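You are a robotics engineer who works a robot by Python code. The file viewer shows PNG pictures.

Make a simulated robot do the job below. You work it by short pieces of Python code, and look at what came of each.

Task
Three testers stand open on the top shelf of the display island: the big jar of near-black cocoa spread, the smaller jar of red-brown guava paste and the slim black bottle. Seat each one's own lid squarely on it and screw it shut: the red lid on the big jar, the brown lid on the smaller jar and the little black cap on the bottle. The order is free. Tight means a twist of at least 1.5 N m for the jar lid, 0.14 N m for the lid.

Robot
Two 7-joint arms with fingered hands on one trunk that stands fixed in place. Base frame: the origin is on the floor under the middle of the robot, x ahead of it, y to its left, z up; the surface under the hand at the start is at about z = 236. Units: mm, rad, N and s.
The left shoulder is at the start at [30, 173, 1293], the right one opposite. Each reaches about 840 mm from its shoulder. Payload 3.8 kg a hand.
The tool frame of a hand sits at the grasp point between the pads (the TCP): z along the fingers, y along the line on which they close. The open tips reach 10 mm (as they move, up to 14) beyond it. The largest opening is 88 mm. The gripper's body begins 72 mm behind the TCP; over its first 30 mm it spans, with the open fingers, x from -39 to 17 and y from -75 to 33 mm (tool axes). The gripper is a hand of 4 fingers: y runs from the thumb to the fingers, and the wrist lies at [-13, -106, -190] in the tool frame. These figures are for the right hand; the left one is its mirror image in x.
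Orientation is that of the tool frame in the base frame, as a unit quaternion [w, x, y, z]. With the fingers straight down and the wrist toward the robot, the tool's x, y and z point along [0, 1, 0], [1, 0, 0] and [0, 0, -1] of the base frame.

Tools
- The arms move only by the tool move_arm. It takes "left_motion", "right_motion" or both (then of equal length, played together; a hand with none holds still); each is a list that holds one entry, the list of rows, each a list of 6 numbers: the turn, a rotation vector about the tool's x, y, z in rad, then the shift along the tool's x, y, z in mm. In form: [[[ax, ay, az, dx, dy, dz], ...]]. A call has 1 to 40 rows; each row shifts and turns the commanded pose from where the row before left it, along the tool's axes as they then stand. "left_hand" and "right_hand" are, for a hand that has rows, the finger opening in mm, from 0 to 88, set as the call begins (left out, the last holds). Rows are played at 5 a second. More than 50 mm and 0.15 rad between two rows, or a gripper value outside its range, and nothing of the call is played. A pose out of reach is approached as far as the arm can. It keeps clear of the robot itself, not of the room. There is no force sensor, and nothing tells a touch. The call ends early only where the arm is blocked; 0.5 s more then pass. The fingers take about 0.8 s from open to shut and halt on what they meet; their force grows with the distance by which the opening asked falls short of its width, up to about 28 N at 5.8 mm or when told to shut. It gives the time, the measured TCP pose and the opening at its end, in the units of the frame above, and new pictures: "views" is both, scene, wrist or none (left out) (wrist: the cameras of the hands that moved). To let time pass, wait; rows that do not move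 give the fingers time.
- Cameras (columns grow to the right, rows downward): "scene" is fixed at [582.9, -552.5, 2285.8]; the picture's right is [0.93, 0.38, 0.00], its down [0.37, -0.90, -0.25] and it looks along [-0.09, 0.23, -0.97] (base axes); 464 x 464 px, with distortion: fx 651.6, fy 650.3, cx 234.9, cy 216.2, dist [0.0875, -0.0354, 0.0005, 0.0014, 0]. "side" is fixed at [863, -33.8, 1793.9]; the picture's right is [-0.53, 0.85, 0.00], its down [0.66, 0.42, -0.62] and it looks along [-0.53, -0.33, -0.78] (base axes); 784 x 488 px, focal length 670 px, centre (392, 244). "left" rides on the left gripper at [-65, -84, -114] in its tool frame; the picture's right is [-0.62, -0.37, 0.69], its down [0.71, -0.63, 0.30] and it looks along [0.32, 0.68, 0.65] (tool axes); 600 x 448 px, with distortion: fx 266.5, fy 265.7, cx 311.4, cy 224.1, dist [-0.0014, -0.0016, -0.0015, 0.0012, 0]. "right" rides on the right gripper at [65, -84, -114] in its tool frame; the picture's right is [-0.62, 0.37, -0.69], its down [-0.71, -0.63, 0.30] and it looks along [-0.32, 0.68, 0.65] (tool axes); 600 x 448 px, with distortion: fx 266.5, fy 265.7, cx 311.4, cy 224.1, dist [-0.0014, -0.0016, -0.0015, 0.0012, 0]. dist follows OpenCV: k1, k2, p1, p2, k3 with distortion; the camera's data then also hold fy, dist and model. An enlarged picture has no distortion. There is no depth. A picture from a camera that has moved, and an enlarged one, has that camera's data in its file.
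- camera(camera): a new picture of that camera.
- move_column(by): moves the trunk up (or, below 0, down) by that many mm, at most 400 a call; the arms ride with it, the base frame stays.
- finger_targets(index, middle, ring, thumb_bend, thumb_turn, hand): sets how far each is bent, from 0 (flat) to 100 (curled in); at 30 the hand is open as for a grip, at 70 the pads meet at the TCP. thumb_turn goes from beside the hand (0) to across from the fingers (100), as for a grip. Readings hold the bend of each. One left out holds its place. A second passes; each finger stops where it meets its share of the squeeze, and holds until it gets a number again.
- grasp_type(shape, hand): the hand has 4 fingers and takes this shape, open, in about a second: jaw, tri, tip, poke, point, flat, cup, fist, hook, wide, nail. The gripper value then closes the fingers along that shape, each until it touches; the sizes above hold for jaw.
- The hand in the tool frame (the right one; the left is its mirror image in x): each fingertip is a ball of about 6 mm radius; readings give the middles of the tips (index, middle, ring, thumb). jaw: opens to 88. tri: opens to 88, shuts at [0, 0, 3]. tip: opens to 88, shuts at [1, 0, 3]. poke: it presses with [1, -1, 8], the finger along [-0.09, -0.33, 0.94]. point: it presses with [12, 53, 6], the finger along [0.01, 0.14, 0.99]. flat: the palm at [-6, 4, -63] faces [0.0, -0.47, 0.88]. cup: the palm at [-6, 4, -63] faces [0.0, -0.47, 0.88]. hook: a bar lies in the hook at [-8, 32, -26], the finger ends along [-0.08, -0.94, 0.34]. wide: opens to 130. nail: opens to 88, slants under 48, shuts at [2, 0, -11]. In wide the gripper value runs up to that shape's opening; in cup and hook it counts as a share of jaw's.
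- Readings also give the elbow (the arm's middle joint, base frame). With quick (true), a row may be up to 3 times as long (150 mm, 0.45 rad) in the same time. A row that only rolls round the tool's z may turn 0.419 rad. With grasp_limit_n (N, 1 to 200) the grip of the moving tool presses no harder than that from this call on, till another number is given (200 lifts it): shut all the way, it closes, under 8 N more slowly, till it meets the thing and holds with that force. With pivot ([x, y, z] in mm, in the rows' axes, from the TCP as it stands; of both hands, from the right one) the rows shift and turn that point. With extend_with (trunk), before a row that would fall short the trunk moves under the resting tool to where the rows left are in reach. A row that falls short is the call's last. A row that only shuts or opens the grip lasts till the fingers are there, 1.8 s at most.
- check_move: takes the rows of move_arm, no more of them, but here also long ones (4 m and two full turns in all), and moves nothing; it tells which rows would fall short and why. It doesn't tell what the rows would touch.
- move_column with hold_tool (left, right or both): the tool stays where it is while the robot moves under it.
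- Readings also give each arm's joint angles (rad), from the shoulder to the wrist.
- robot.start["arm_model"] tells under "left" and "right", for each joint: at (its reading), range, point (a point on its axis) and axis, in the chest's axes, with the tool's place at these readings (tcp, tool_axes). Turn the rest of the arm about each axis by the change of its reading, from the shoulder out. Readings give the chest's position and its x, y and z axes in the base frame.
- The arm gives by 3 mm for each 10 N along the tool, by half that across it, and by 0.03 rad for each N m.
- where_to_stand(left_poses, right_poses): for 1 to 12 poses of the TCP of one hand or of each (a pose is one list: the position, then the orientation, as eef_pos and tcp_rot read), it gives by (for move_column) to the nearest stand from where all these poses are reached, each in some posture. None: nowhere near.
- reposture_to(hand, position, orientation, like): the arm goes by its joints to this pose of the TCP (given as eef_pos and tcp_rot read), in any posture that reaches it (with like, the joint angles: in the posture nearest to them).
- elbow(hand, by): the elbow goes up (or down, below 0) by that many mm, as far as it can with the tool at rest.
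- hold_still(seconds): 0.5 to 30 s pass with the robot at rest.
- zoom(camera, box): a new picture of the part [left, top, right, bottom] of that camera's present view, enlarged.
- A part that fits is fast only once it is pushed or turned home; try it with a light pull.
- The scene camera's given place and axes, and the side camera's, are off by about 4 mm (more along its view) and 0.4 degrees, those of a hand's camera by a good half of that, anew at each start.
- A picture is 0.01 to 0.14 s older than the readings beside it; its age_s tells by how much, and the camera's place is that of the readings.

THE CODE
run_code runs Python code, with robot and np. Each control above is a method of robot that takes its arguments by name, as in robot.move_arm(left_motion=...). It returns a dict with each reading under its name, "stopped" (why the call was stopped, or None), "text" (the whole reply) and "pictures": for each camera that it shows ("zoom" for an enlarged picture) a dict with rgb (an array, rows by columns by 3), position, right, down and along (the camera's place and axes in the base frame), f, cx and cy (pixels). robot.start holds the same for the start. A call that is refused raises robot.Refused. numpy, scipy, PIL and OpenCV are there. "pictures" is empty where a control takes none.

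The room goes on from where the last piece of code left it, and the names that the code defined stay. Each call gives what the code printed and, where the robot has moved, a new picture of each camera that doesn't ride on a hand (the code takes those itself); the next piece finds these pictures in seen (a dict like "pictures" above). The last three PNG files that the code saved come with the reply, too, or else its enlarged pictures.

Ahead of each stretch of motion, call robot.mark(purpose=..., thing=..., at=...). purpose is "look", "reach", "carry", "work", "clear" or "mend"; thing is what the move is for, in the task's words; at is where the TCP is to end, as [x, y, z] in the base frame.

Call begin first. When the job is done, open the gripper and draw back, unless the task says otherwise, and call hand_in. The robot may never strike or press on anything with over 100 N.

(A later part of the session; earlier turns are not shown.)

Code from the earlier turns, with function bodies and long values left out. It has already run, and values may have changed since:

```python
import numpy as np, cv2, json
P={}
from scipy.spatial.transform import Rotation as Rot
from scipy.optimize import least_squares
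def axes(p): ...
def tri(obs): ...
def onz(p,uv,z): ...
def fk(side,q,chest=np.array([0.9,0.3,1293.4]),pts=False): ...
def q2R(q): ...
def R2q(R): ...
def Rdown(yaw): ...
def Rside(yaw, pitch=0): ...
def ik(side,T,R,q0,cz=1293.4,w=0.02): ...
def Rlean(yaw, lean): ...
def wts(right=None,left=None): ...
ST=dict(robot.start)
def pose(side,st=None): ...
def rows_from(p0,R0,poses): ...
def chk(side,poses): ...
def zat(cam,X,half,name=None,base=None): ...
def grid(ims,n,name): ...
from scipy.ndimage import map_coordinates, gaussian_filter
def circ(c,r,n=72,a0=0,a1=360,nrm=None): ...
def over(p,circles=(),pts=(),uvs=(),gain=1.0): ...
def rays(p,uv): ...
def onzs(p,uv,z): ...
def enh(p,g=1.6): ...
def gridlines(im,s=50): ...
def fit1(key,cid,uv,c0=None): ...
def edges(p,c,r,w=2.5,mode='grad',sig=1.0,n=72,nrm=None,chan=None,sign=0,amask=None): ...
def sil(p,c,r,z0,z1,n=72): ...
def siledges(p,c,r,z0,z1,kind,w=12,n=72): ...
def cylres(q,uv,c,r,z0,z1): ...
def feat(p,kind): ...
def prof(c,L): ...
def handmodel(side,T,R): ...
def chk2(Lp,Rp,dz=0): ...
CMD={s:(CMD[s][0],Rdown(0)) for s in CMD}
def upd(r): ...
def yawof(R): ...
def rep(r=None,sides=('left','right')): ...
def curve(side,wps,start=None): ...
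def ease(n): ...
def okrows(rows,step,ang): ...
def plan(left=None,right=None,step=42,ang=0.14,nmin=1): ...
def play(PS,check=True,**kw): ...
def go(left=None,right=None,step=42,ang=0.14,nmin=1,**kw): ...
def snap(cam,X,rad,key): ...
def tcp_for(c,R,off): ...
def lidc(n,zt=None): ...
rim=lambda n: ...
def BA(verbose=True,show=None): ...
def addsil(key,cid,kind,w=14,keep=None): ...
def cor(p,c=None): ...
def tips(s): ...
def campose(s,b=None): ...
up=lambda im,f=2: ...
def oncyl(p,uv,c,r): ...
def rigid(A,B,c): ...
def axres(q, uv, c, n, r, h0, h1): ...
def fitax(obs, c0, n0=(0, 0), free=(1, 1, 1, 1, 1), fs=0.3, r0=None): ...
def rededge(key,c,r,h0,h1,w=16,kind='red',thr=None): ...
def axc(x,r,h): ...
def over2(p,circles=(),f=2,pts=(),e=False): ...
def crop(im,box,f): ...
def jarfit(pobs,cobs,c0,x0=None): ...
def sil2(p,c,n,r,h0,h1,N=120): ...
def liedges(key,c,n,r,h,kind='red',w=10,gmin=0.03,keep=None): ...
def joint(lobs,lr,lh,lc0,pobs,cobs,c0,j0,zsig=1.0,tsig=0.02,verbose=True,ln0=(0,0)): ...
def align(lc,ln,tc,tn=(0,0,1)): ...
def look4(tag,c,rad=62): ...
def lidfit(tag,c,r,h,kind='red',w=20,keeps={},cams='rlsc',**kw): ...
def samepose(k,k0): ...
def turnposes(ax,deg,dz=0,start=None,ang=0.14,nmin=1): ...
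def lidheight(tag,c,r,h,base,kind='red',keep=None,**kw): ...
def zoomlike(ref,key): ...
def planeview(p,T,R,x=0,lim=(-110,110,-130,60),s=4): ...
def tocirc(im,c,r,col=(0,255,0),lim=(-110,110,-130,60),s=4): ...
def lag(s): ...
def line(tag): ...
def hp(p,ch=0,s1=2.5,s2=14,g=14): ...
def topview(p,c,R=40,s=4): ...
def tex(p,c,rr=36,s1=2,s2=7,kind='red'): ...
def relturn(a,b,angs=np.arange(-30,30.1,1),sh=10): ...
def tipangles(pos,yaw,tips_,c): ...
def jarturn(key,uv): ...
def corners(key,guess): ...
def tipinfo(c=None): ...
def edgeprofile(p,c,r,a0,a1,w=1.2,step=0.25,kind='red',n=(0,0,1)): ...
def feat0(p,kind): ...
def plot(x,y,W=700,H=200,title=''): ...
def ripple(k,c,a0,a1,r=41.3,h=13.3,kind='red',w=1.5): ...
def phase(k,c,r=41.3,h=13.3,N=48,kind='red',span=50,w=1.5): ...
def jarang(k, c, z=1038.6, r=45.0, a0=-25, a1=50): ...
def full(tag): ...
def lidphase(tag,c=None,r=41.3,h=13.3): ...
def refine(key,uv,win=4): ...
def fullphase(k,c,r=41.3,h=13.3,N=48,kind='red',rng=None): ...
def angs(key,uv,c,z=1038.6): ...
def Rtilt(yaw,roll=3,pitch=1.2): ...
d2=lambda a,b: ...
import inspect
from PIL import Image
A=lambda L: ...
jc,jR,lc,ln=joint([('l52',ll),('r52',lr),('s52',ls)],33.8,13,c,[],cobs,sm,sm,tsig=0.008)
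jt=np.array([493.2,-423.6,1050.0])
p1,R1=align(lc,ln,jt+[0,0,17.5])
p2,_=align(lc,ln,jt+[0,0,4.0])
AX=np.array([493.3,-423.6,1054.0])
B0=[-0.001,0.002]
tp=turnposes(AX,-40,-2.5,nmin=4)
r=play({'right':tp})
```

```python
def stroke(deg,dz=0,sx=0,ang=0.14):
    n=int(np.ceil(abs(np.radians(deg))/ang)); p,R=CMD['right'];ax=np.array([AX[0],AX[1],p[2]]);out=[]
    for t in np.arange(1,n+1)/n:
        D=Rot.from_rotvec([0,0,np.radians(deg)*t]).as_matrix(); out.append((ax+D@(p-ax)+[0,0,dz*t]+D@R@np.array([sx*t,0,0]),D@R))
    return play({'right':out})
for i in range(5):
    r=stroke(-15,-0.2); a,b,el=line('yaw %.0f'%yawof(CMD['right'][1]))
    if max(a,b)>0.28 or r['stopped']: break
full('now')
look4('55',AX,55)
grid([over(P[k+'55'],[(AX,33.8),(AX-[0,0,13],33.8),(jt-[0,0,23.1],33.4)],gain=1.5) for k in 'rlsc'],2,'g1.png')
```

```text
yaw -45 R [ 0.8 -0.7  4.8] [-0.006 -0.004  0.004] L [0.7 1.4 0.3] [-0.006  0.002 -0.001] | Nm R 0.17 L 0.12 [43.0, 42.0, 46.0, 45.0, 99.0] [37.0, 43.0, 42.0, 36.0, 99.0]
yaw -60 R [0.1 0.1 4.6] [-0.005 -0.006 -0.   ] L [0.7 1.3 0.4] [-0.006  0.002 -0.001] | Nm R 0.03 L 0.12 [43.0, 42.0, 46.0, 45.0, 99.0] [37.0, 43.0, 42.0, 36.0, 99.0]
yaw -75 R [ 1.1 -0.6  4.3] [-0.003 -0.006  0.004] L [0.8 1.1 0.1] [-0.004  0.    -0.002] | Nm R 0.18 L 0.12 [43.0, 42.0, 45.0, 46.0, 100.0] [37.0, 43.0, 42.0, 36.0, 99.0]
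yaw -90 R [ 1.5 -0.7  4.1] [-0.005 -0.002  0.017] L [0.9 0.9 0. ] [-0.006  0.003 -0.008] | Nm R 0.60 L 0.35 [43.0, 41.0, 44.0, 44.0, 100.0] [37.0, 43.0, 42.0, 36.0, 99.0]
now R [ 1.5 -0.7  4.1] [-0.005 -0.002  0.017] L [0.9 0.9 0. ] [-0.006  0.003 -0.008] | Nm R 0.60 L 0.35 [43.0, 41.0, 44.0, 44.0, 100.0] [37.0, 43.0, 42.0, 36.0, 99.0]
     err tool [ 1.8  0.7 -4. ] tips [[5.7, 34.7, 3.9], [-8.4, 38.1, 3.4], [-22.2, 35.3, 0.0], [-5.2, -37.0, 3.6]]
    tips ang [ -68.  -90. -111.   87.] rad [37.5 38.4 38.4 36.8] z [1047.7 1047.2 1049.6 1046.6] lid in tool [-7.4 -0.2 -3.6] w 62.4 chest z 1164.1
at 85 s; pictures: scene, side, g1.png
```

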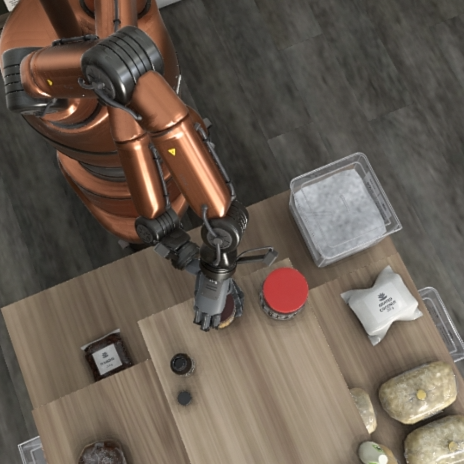

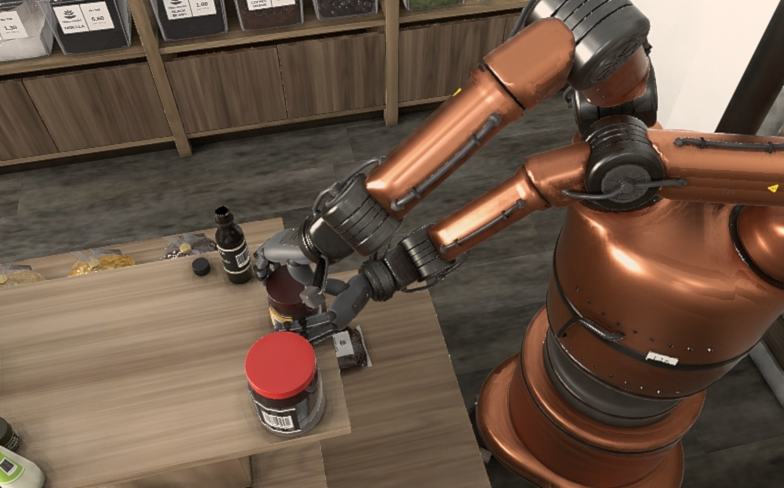

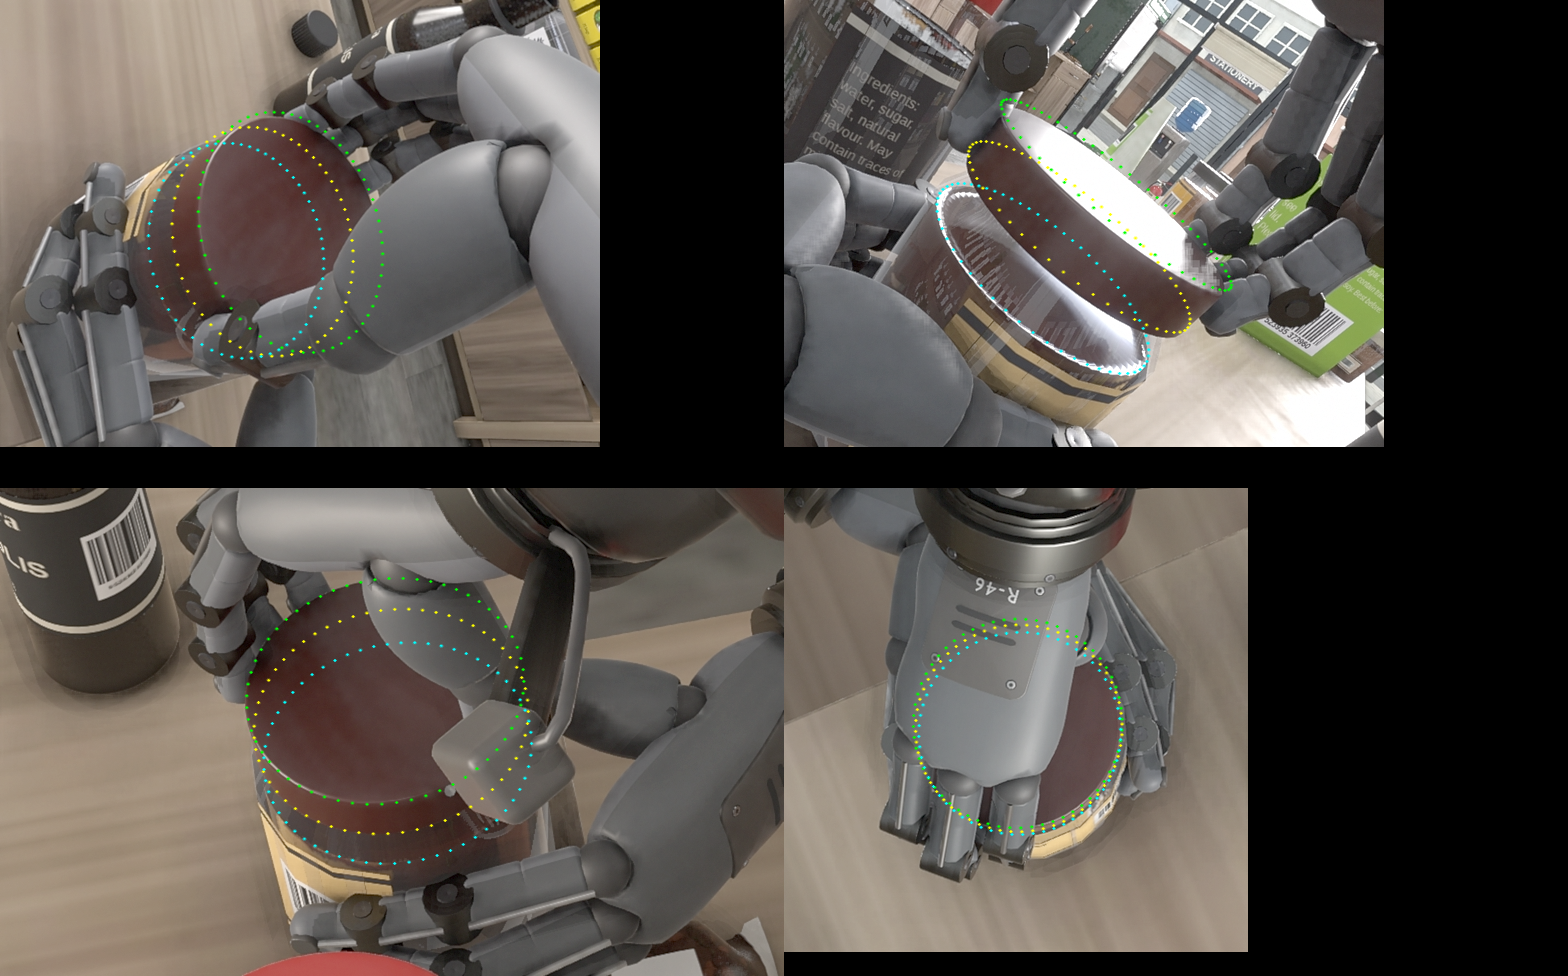

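```python
AX=np.array([493.3,-423.8,1052.4])
hist=[]
for i,dz in enumerate([-1.5,-1.0,0,0]):
    T,R=pose('right'); ex=(R.T@lag('right')[0])[0]
    r=stroke(-4,dz,sx=-1.0); a,b,el=full('yaw %.0f'%yawof(CMD['right'][1])); hist.append(a)
    if a>1.55 or r['stopped'] or (len(hist)>1 and a<hist[-2]-0.15): break
look4('56',AX,55)
grid([over(P[k+'56'],[(AX,33.8),(AX-[0,0,13],33.8),(jt-[0,0,23.1],33.4)],gain=1.5) for k in 'rlsc'],2,'g1.png')
```

```text
yaw -94 R [ 2.1 -0.1  5.9] [-0.011 -0.001  0.027] L [0.7 0.9 0. ] [-0.003  0.003 -0.018] | Nm R 0.92 L 0.67 [43.0, 41.0, 45.0, 45.0, 100.0] [36.0, 43.0, 42.0, 36.0, 99.0]
     err tool [ 2.5  0.1 -5.7] tips [[5.7, 34.7, 3.9], [-8.1, 37.6, 2.5], [-23.6, 34.3, 0.0], [-1.8, -37.4, 2.8]]
    tips ang [ -71.  -94. -118.   79.] rad [36.6 37.  37.5 38.4] z [1048.1 1048.6 1049.9 1047.6] lid in tool [-7.1  0.6 -1.8] w 62.2 chest z 1162.7
yaw -98 R [ 2.7 -0.4  6.6] [-0.006 -0.001  0.032] L [0.5 0.8 0. ] [-0.002  0.001 -0.02 ] | Nm R 1.12 L 0.73 [43.0, 41.0, 45.0, 45.0, 100.0] [36.0, 43.0, 42.0, 36.0, 99.0]
     err tool [ 3.2  0.2 -6.4] tips [[5.7, 34.7, 3.9], [-8.1, 37.6, 2.5], [-21.7, 34.3, 0.2], [-1.8, -37.4, 2.8]]
    tips ang [ -76.  -98. -120.   76.] rad [36.5 37.1 36.9 38.3] z [1047.7 1048.1 1049.4 1047.5] lid in tool [-6.6  0.6 -2.1] w 62.2 chest z 1162.7
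yaw -102 R [ 2.  -0.8  7.6] [-0.008  0.001  0.034] L [-1.6  0.9  0.3] [-0.004  0.002 -0.025] | Nm R 1.16 L 0.90 [43.0, 41.0, 45.0, 45.0, 99.0] [36.0, 43.0, 42.0, 36.0, 99.0]
     err tool [ 2.7  0.5 -7.4] tips [[6.9, 36.4, 3.2], [-8.0, 38.0, 4.3], [-21.7, 34.3, 0.2], [-0.9, -37.2, 2.5]]
    tips ang [ -81. -104. -126.   73.] rad [38.3 37.9 37.8 37.7] z [1049.4 1047.3 1050.4 1048.7] lid in tool [-5.2  0.2 -1.1] w 62.2 chest z 1163.0
yaw -106 R [ 2.5 -1.2  7.6] [-0.006 -0.002  0.041] L [-1.8  0.7  0.3] [-0.005  0.003 -0.03 ] | Nm R 1.42 L 1.07 [42.0, 41.0, 45.0, 46.0, 99.0] [36.0, 43.0, 42.0, 36.0, 99.0]
     err tool [ 3.3  0.6 -7.4] tips [[6.9, 36.4, 3.2], [-8.0, 38.0, 4.3], [-21.7, 34.3, 0.2], [0.5, -37.6, 2.6]]
    tips ang [ -86. -108. -130.   68.] rad [38.2 38.  38.1 38.1] z [1049.3 1047.1 1050.1 1048.7] lid in tool [-4.7  0.1 -1.1] w 61.3 chest z 1161.9
at 88 s; pictures: scene, side, g1.png
```

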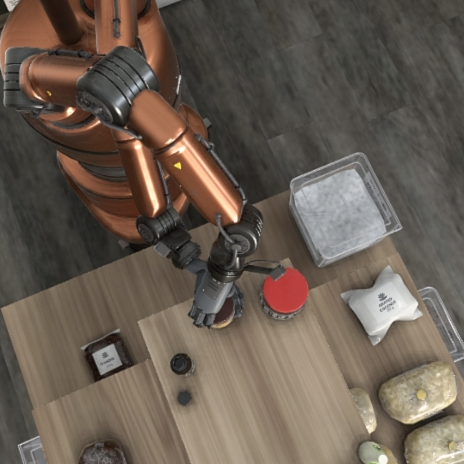

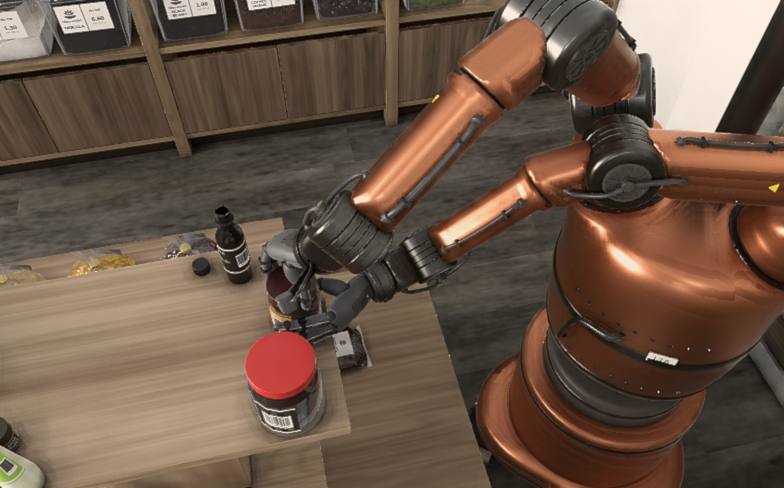

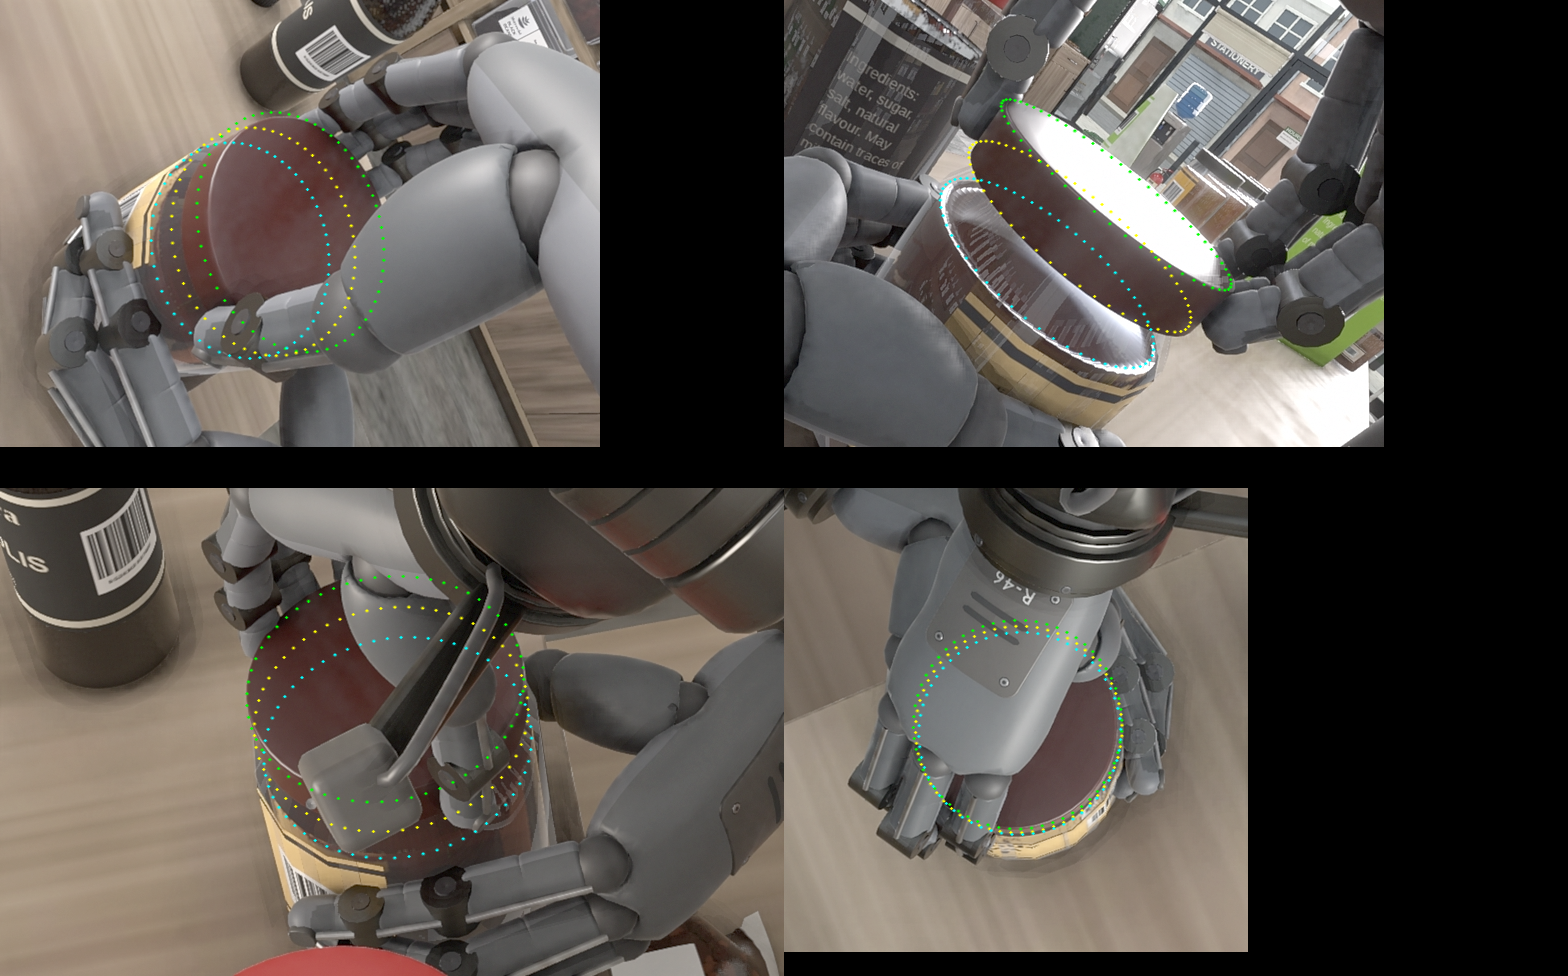

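```python
for i in range(3):
    r=stroke(-3.5,0,sx=-0.6); a,b,el=full('yaw %.1f'%yawof(CMD['right'][1])); hist.append(a)
    if a>1.72 or r['stopped'] or a<hist[-2]-0.2: break
look4('57',AX,55)
grid([over(P[k+'57'],[(AX,33.8),(AX-[0,0,13],33.8),(jt-[0,0,23.1],33.4)],gain=1.5) for k in 'rlsc'],2,'g1.png')
```

```text
yaw -109.6 R [ 3.7 -2.3  6.6] [-0.008 -0.002  0.04 ] L [-1.9  0.6  0.2] [-0.003  0.004 -0.032] | Nm R 1.36 L 1.14 [42.0, 41.0, 45.0, 46.0, 99.0] [36.0, 43.0, 42.0, 36.0, 99.0]
     err tool [ 4.7  1.2 -6.3] tips [[6.9, 36.4, 3.2], [-9.2, 37.6, 3.2], [-21.7, 34.3, 0.2], [0.5, -37.6, 2.6]]
    tips ang [ -88. -112. -132.   63.] rad [39.  38.2 38.2 37.7] z [1048.3 1047.1 1049.2 1047.6] lid in tool [-5.5 -0.4 -2.2] w 61.0 chest z 1161.9
yaw -113.1 R [ 4.3 -2.1  6.3] [-0.009  0.002  0.038] L [-1.5  1.5 -0.2] [-0.     0.002 -0.028] | Nm R 1.30 L 1.01 [43.0, 41.0, 44.0, 50.0, 92.0] [37.0, 44.0, 43.0, 36.0, 99.0]
     err tool [ 5.2  0.5 -5.9] tips [[5.6, 35.1, 4.3], [-9.2, 37.6, 3.2], [-23.1, 34.0, -0.3], [11.9, -32.4, 2.6]]
    tips ang [ -93. -116. -138.   41.] rad [36.7 37.5 37.9 37.2] z [1046.8 1046.8 1049.3 1048. ] lid in tool [-5.5  0.4 -2.6] w 52.1 chest z 1162.4
yaw -116.6 R [ 4.1 -3.3  8.5] [-0.009 -0.008  0.04 ] L [-1.1  1.5 -0.1] [-0.    -0.003 -0.025] | Nm R 1.37 L 0.91 [44.0, 41.0, 44.0, 48.0, 95.0] [37.0, 44.0, 43.0, 36.0, 99.0]
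     err tool [ 5.8  1.4 -8.1] tips [[5.6, 35.1, 4.3], [-9.2, 37.6, 3.2], [-23.5, 35.0, 0.2], [8.0, -33.7, 3.0]]
    tips ang [ -97. -120. -141.   43.] rad [37.4 38.3 39.8 35.8] z [1048.9 1048.8 1050.6 1049.8] lid in tool [-5.4 -0.5 -0.4] w 57.3 chest z 1162.4
at 90 s; pictures: scene, side, g1.png
```

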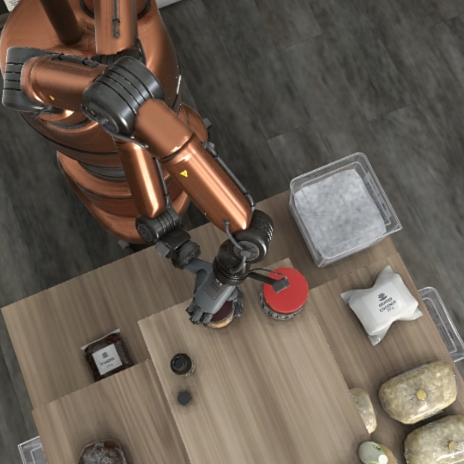

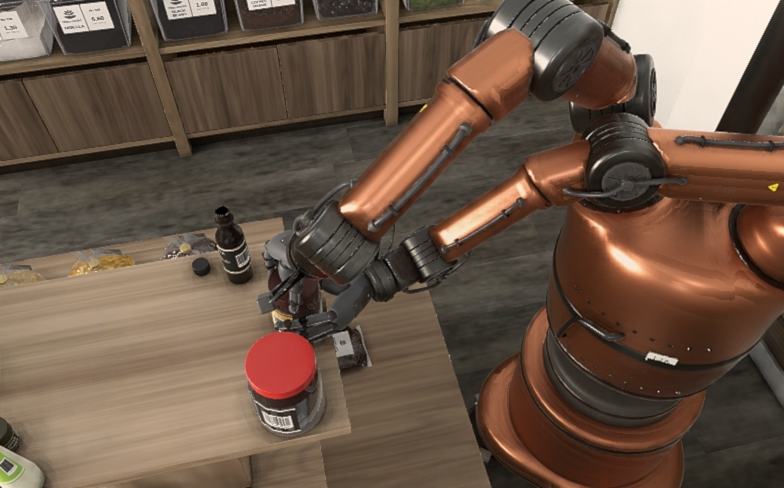

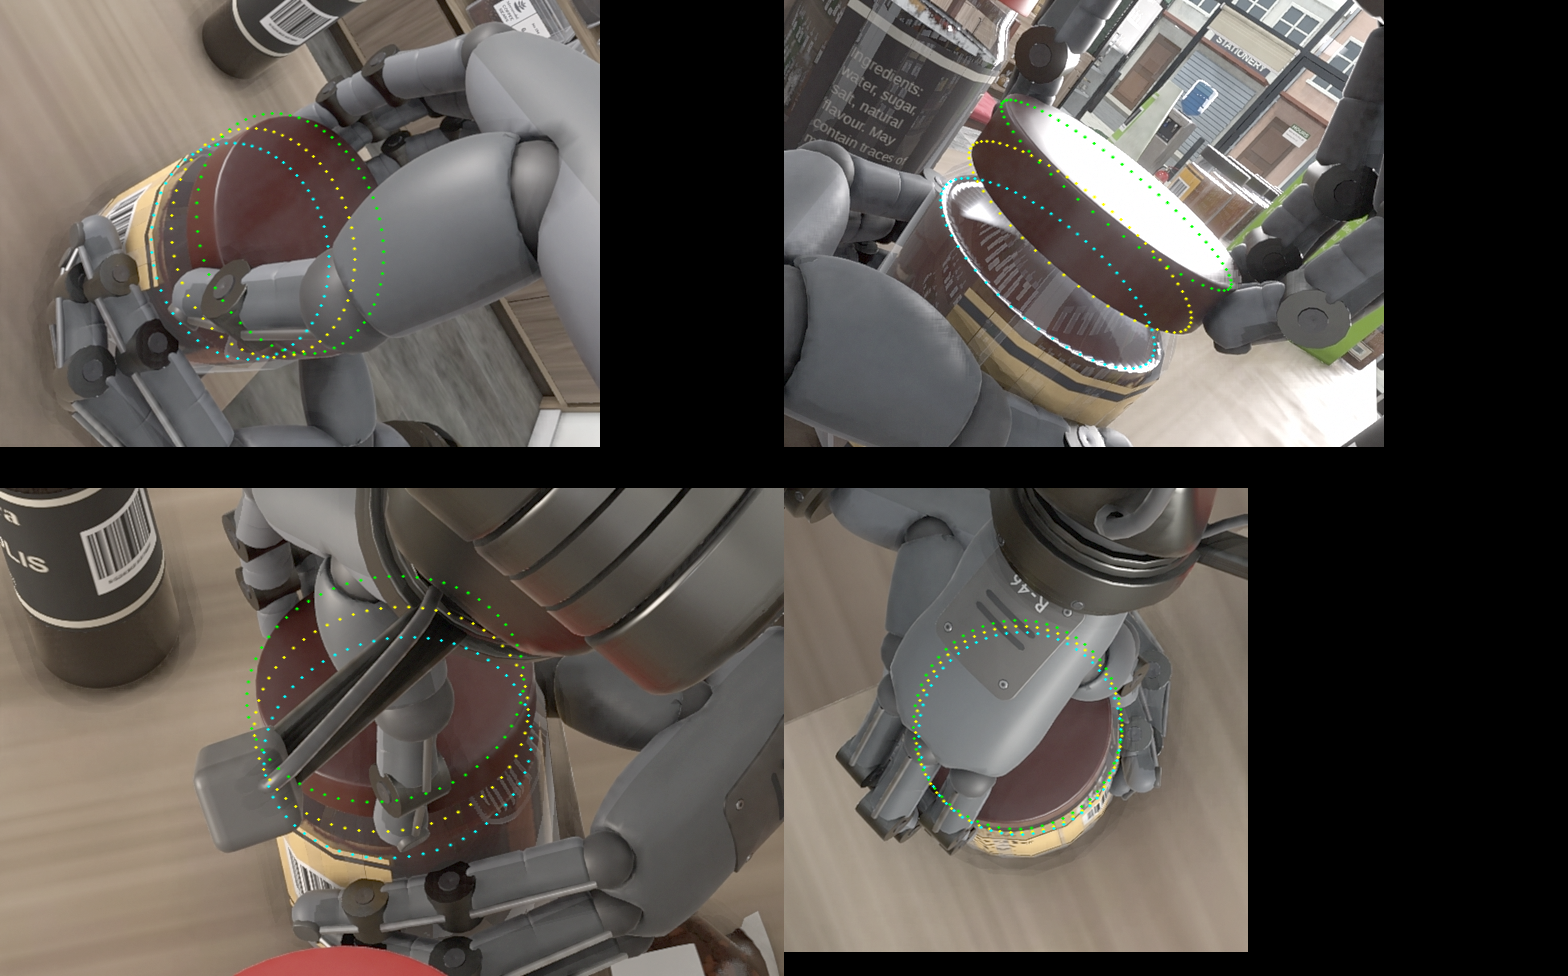

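```python
def big(p,box,f=3,g=2.0):
    return np.clip((crop(p['rgb'],box,f)/255.)**(1/g)*255,0,255).astype(np.uint8)
def hp(p,box,f=3,k=8):
    im=crop(p['rgb'],box,f).astype(float).mean(2); im=gaussian_filter(im,2); d=im-gaussian_filter(im,14); return np.repeat(np.clip(128+k*d,0,255).astype(np.uint8)[:,:,None],3,2)
grid([hp(P['l%d'%i],(170,80,470,350),2,20) for i in (54,55,56,57)],2,'g1.png')
grid([big(P['l%d'%i],(170,80,470,350),2) for i in (54,55,56,57)],2,'g2.png')
```

```text
at 90 s; pictures: g1.png, g2.png
```

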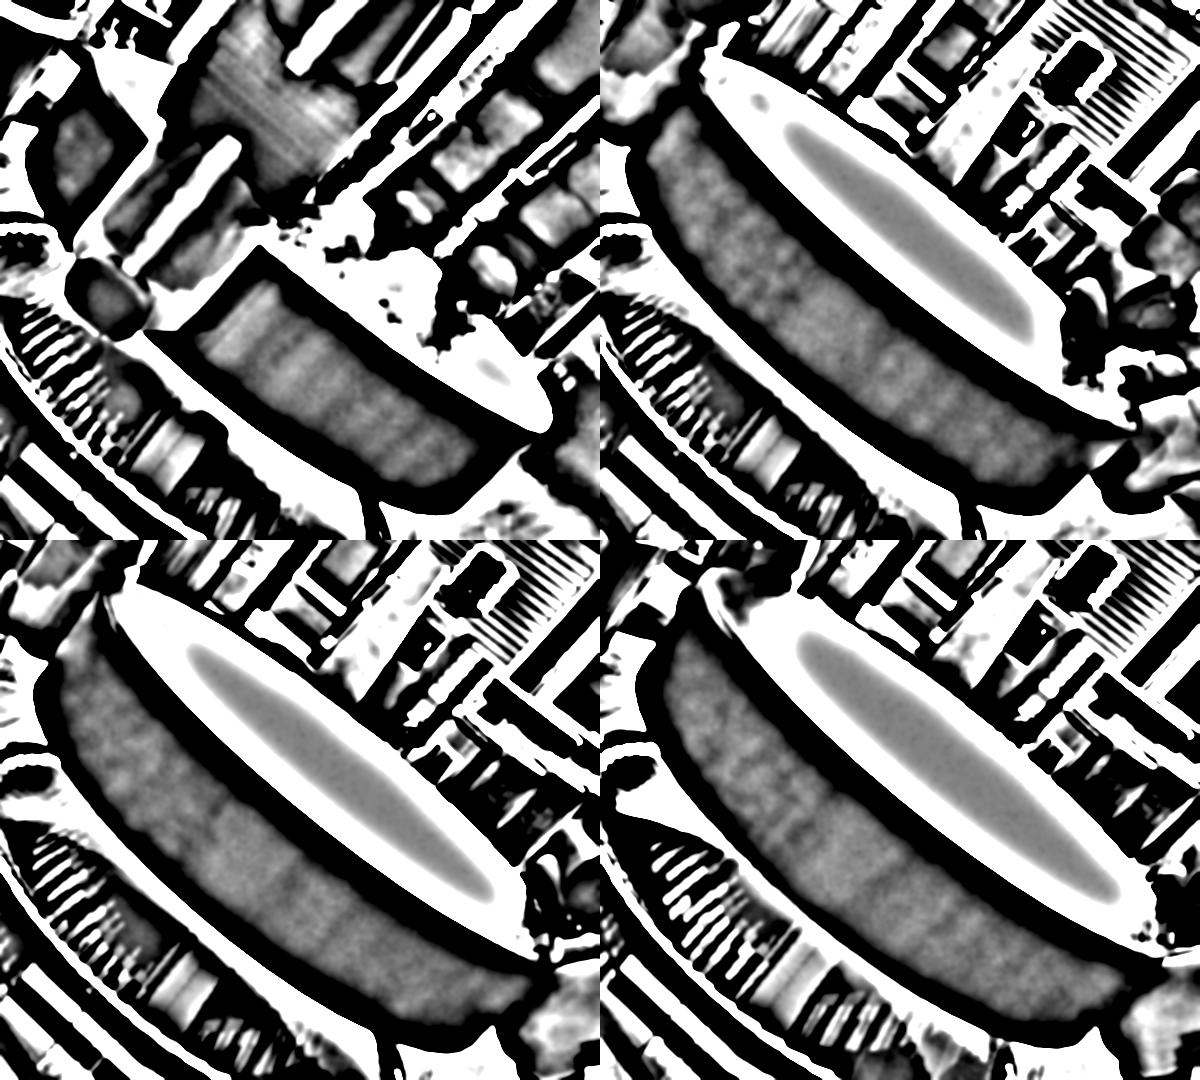

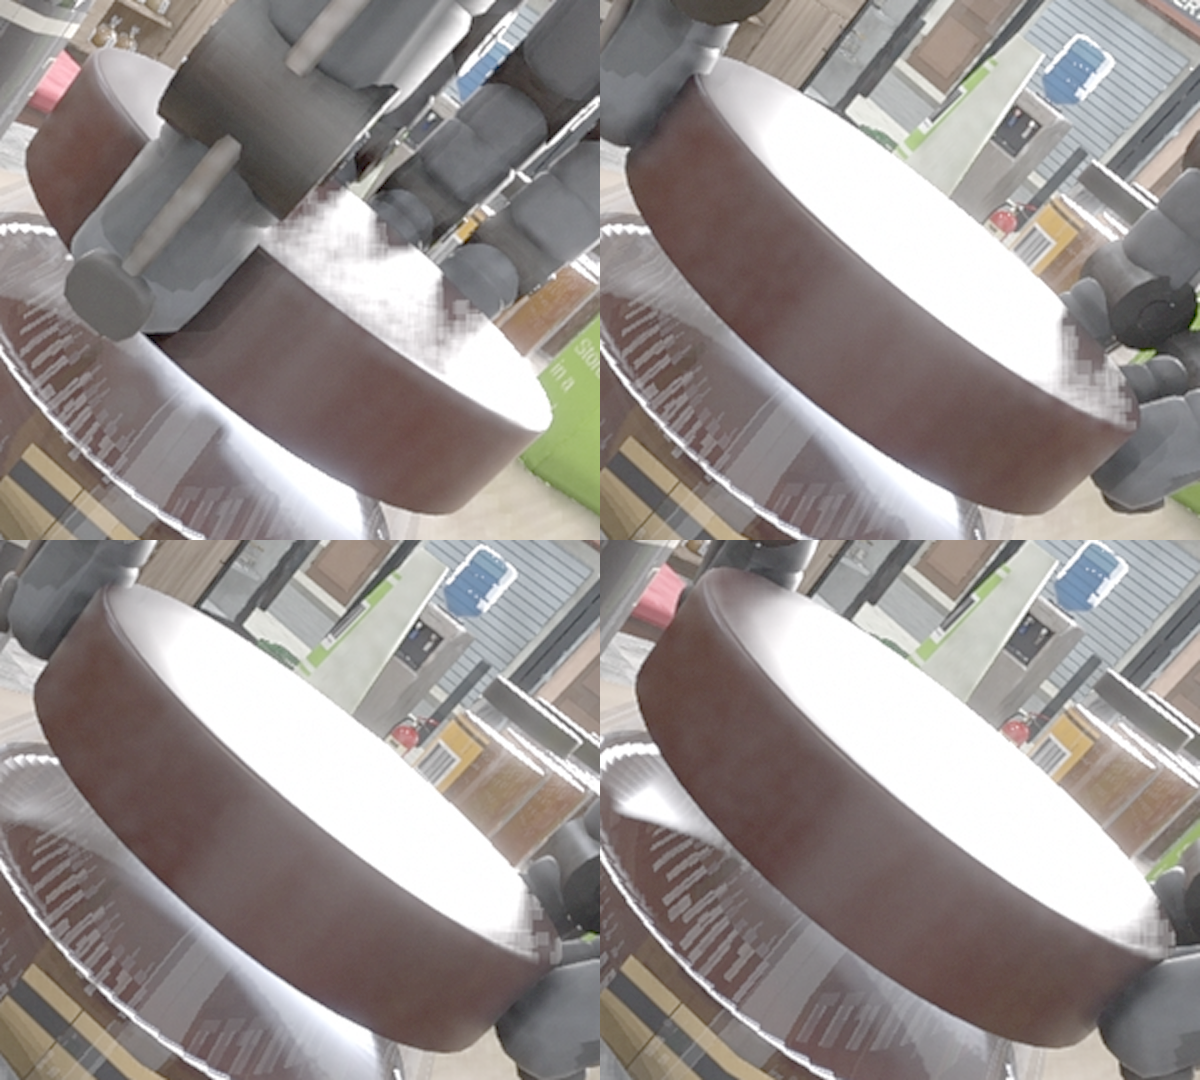

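```python
def lowfit(k,c,r=33.8,h=13):
    cam=np.array(P[k]['position']);a=np.degrees(np.arctan2(cam[1]-c[1],cam[0]-c[0]))
    cc=np.array(c,float)-[0,0,h]
    for w in (3,1.5):
        A,e=edgeprofile(P[k],cc,r,a-65,a+65,w=w,kind='dark');m=np.isfinite(e);A,e=A[m],e[m]
        M=np.stack([np.cos(np.radians(A)),np.sin(np.radians(A))],1); s=least_squares(lambda v:M@v-e,[0,0],loss='soft_l1',f_scale=0.1).x; cc[:2]+=s
    A,e=edgeprofile(P[k],cc,r,a-65,a+65,w=1.5,kind='dark');m=np.isfinite(e);A,e=A[m],e[m];e=e-np.polyval(np.polyfit(A-A.mean(),e,6),A-A.mean())
    return A,e,cc
for k,z in (('l52',1072),('l53',1054),('l54',1054),('l55',1052.5),('l56',1052.4),('l57',1052.4)):
    A,e,cc=lowfit(k,[493.3,-423.8,z]); 
    sp={N:(np.clip(e,-.2,.2)*np.exp(1j*N*np.radians(A))).mean()*2 for N in (24,32,36,40,48,64)}
    print(k,cc.round(1),len(A),e.std().round(2),{N:(round(float(np.degrees(np.angle(v))/N%(360/N)),1),round(float(abs(v)),3)) for N,v in sp.items()})
```

```text
l52 [ 491.1 -423.7 1059. ] 520 0.66 {24: (9.9, 0.014), 32: (8.3, 0.031), 36: (6.7, 0.02), 40: (6.9, 0.062), 48: (3.8, 0.017), 64: (1.6, 0.03)}
l53 [ 494.2 -425.4 1041. ] 520 0.82 {24: (1.5, 0.01), 32: (8.5, 0.011), 36: (4.4, 0.036), 40: (6.8, 0.044), 48: (0.1, 0.035), 64: (5.4, 0.021)}
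l54 [ 490.1 -422.6 1041. ] 520 0.37 {24: (13.3, 0.026), 32: (10.4, 0.01), 36: (4.9, 0.014), 40: (7.1, 0.022), 48: (6.5, 0.017), 64: (4.5, 0.006)}
l55 [ 492.5 -423.5 1039.5] 520 0.16 {24: (4.4, 0.019), 32: (7.5, 0.011), 36: (6.2, 0.008), 40: (6.7, 0.019), 48: (5.9, 0.004), 64: (3.4, 0.011)}
l56 [ 491.9 -424.2 1039.4] 520 0.11 {24: (3.9, 0.017), 32: (7.2, 0.016), 36: (9.0, 0.011), 40: (3.6, 0.002), 48: (4.6, 0.012), 64: (1.0, 0.009)}
l57 [ 493.7 -424.9 1039.4] 520 0.13 {24: (4.3, 0.014), 32: (5.3, 0.005), 36: (9.5, 0.018), 40: (1.6, 0.014), 48: (5.1, 0.016), 64: (2.7, 0.008)}
at 90 s; pictures: none, as the robot has not moved
```

```python
grid([big(P['l55'],(140,0,320,200),4,2.0),big(P['l55'],(400,130,600,350),4,2.0),big(P['l56'],(140,0,320,200),4,2.0),big(P['l53'],(300,130,520,350),4,2.0)],2,'g1.png')
Image.fromarray(up(np.clip((P['l55_full']['rgb']/255.)**(1/1.5)*255,0,255).astype(np.uint8),2)).save('g2.png')
```

```text
at 90 s; pictures: g1.png, g2.png
```

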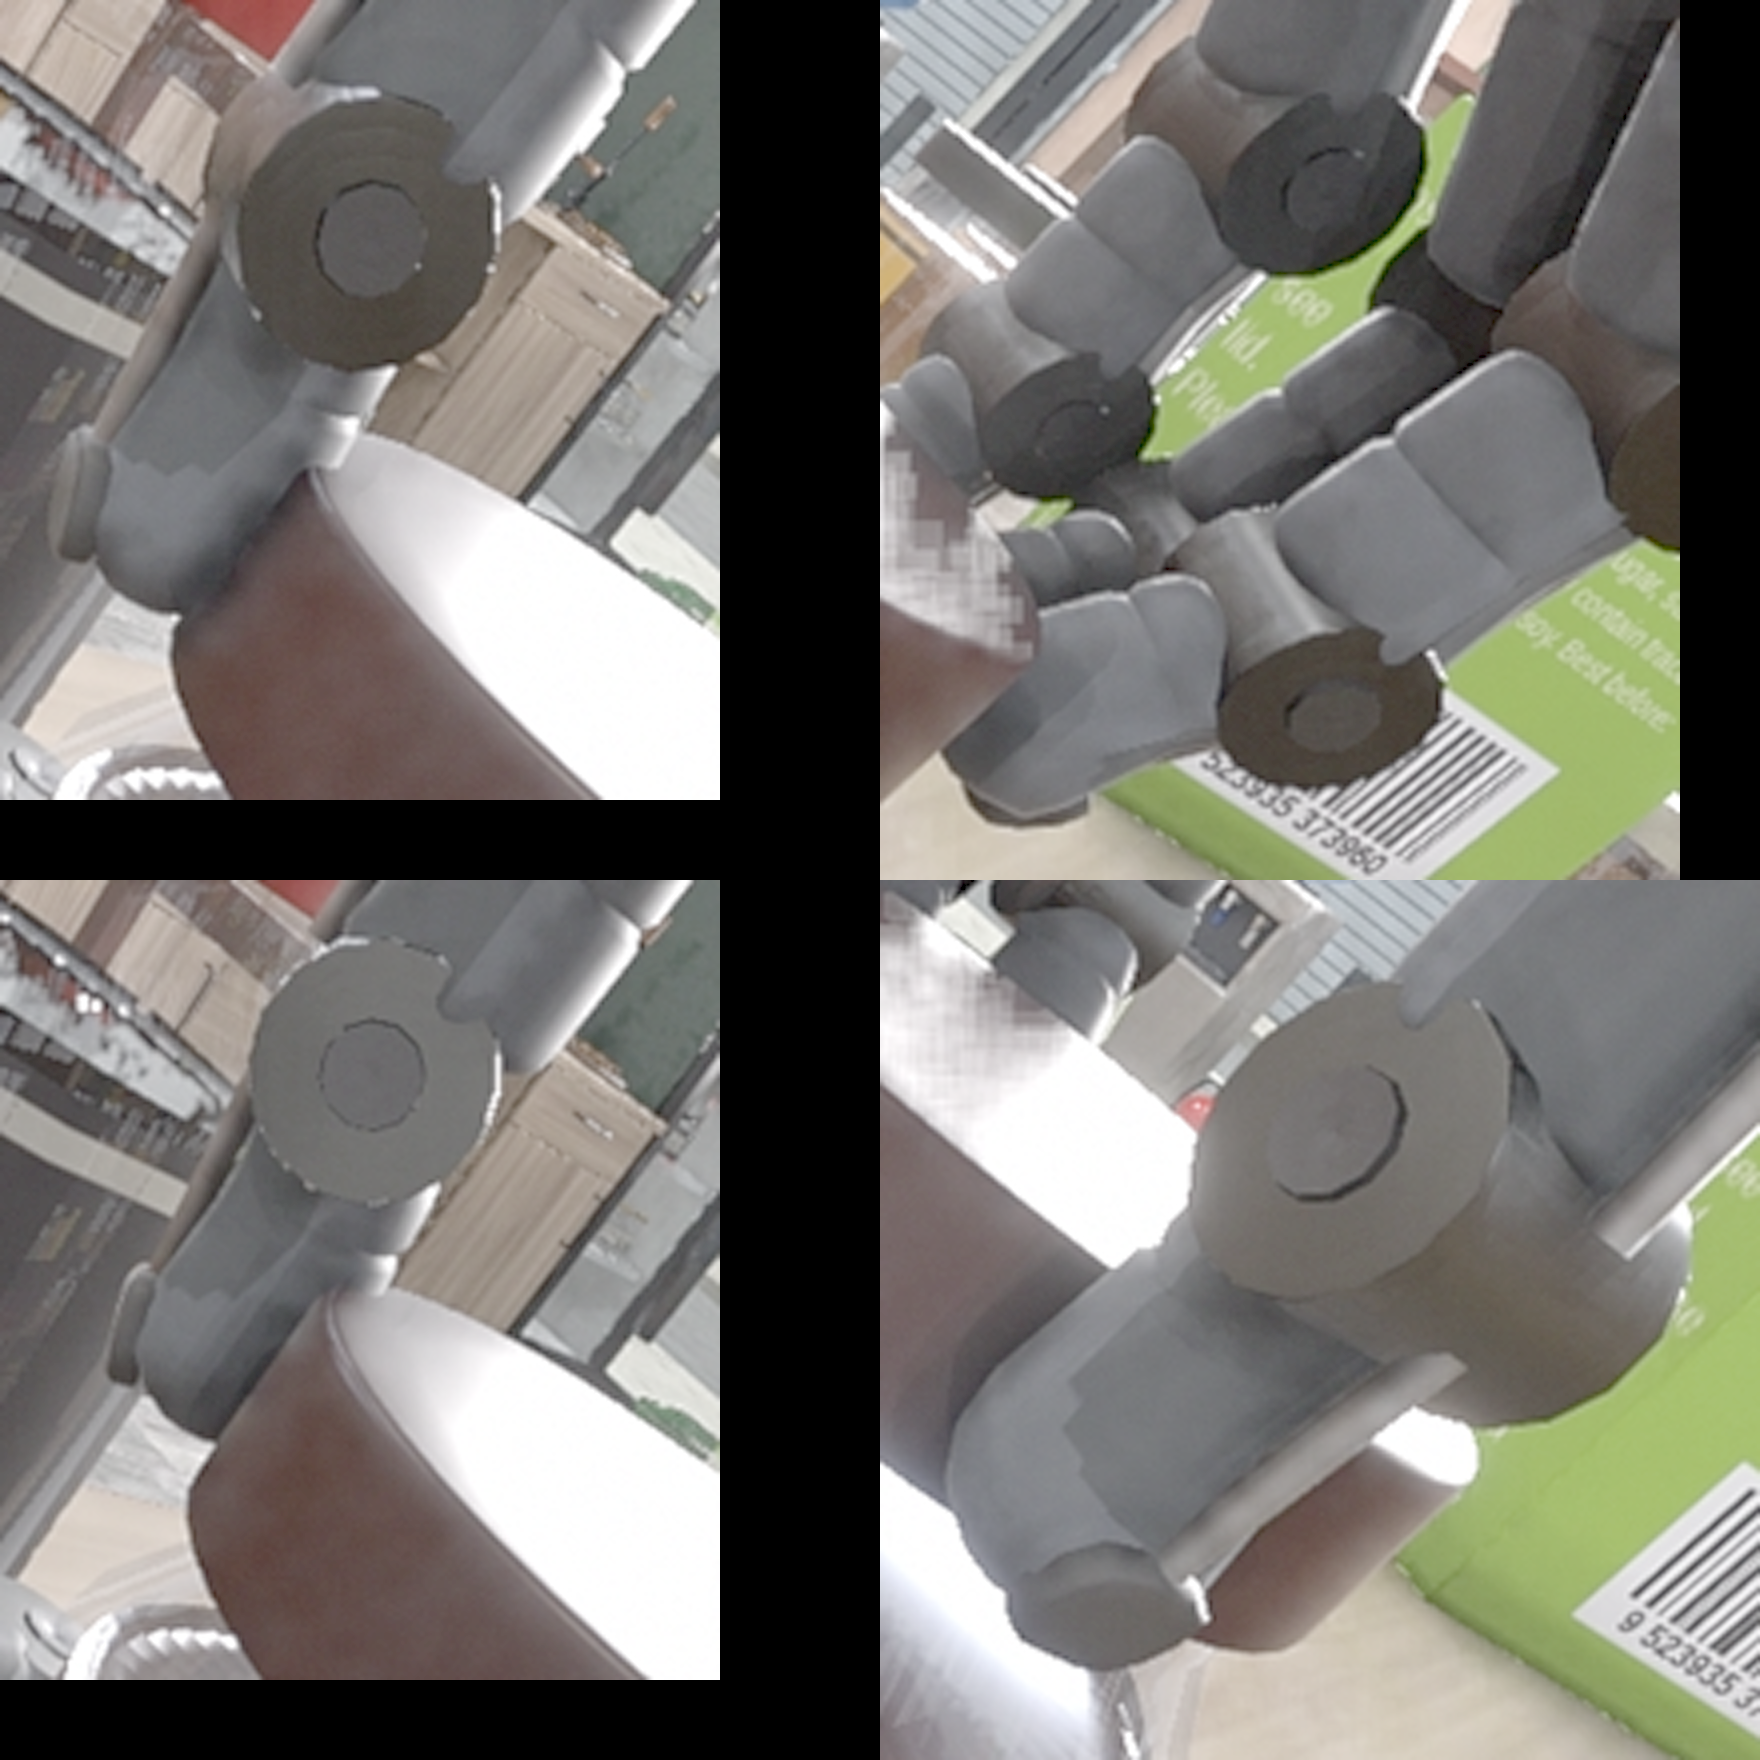

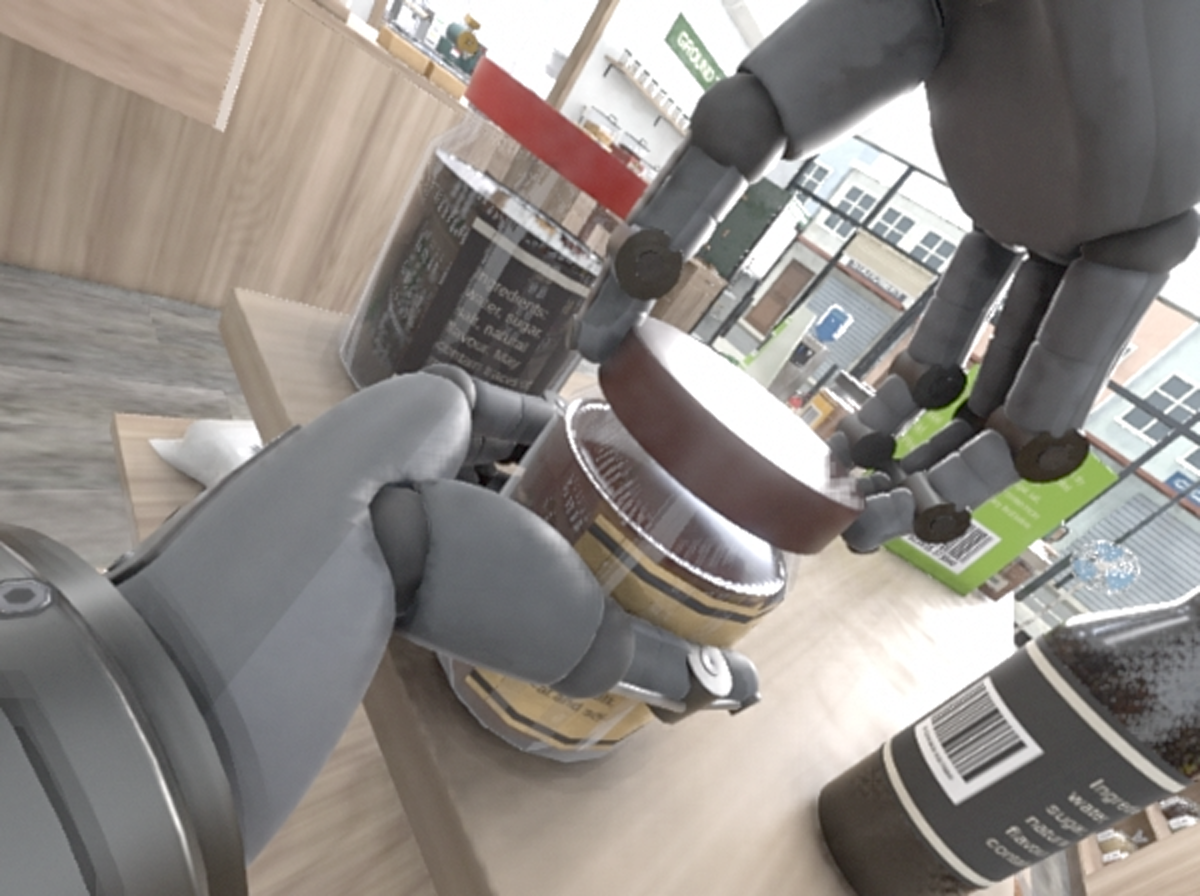

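```python
def stroke2(deg,dz,sx,sl,ldeg=0):
    p,R=CMD['right'];ax=np.array([AX[0],AX[1],p[2]]);D=Rot.from_rotvec([0,0,np.radians(deg)]).as_matrix()
    xd=(D@R)[:,0].copy();xd[2]=0
    pr_=(ax+D@(p-ax)+[0,0,dz]+xd*sx,D@R)
    p,R=CMD['left'];ax=np.array([AX[0],AX[1],p[2]]);D=Rot.from_rotvec([0,0,np.radians(ldeg)]).as_matrix()
    return play({'right':[pr_],'left':[(ax+D@(p-ax)+xd*sl,D@R)]})
for i,dz in enumerate([-0.8,0,0]):
    r=stroke2(-2,dz,-0.6,1.3,0.7); a,b,el=full('yaw %.1f'%yawof(CMD['right'][1])); hist.append(a)
    if a>1.66 or r['stopped'] or a<hist[-2]-0.25 or ST['right_fingertips'][3][0]>15: break
look4('58',AX,55)
grid([over(P[k+'58'],[(AX,33.8),(AX-[0,0,13],33.8),(jt-[0,0,23.1],33.4)],gain=1.5) for k in 'rlsc'],2,'g1.png')
```

```text
yaw -118.6 R [ 5.  -3.3  9.6] [-0.012 -0.014  0.032] L [-2.1  2.5 -0.1] [-0.004 -0.01  -0.024] | Nm R 1.09 L 0.88 [44.0, 41.0, 43.0, 47.0, 97.0] [37.0, 44.0, 43.0, 36.0, 99.0]
     err tool [ 6.8  0.8 -9. ] tips [[6.6, 33.1, 4.1], [-7.8, 37.7, 3.3], [-21.6, 35.7, 0.5], [3.4, -34.2, 2.9]]
    tips ang [ -96. -119. -141.   48.] rad [35.4 37.7 39.  35.5] z [1049.5 1049.  1050.6 1049.8] lid in tool [-5.7  0.1 -0.2] w 58.5 chest z 1162.4
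at 91 s; pictures: scene, side, g1.png
```

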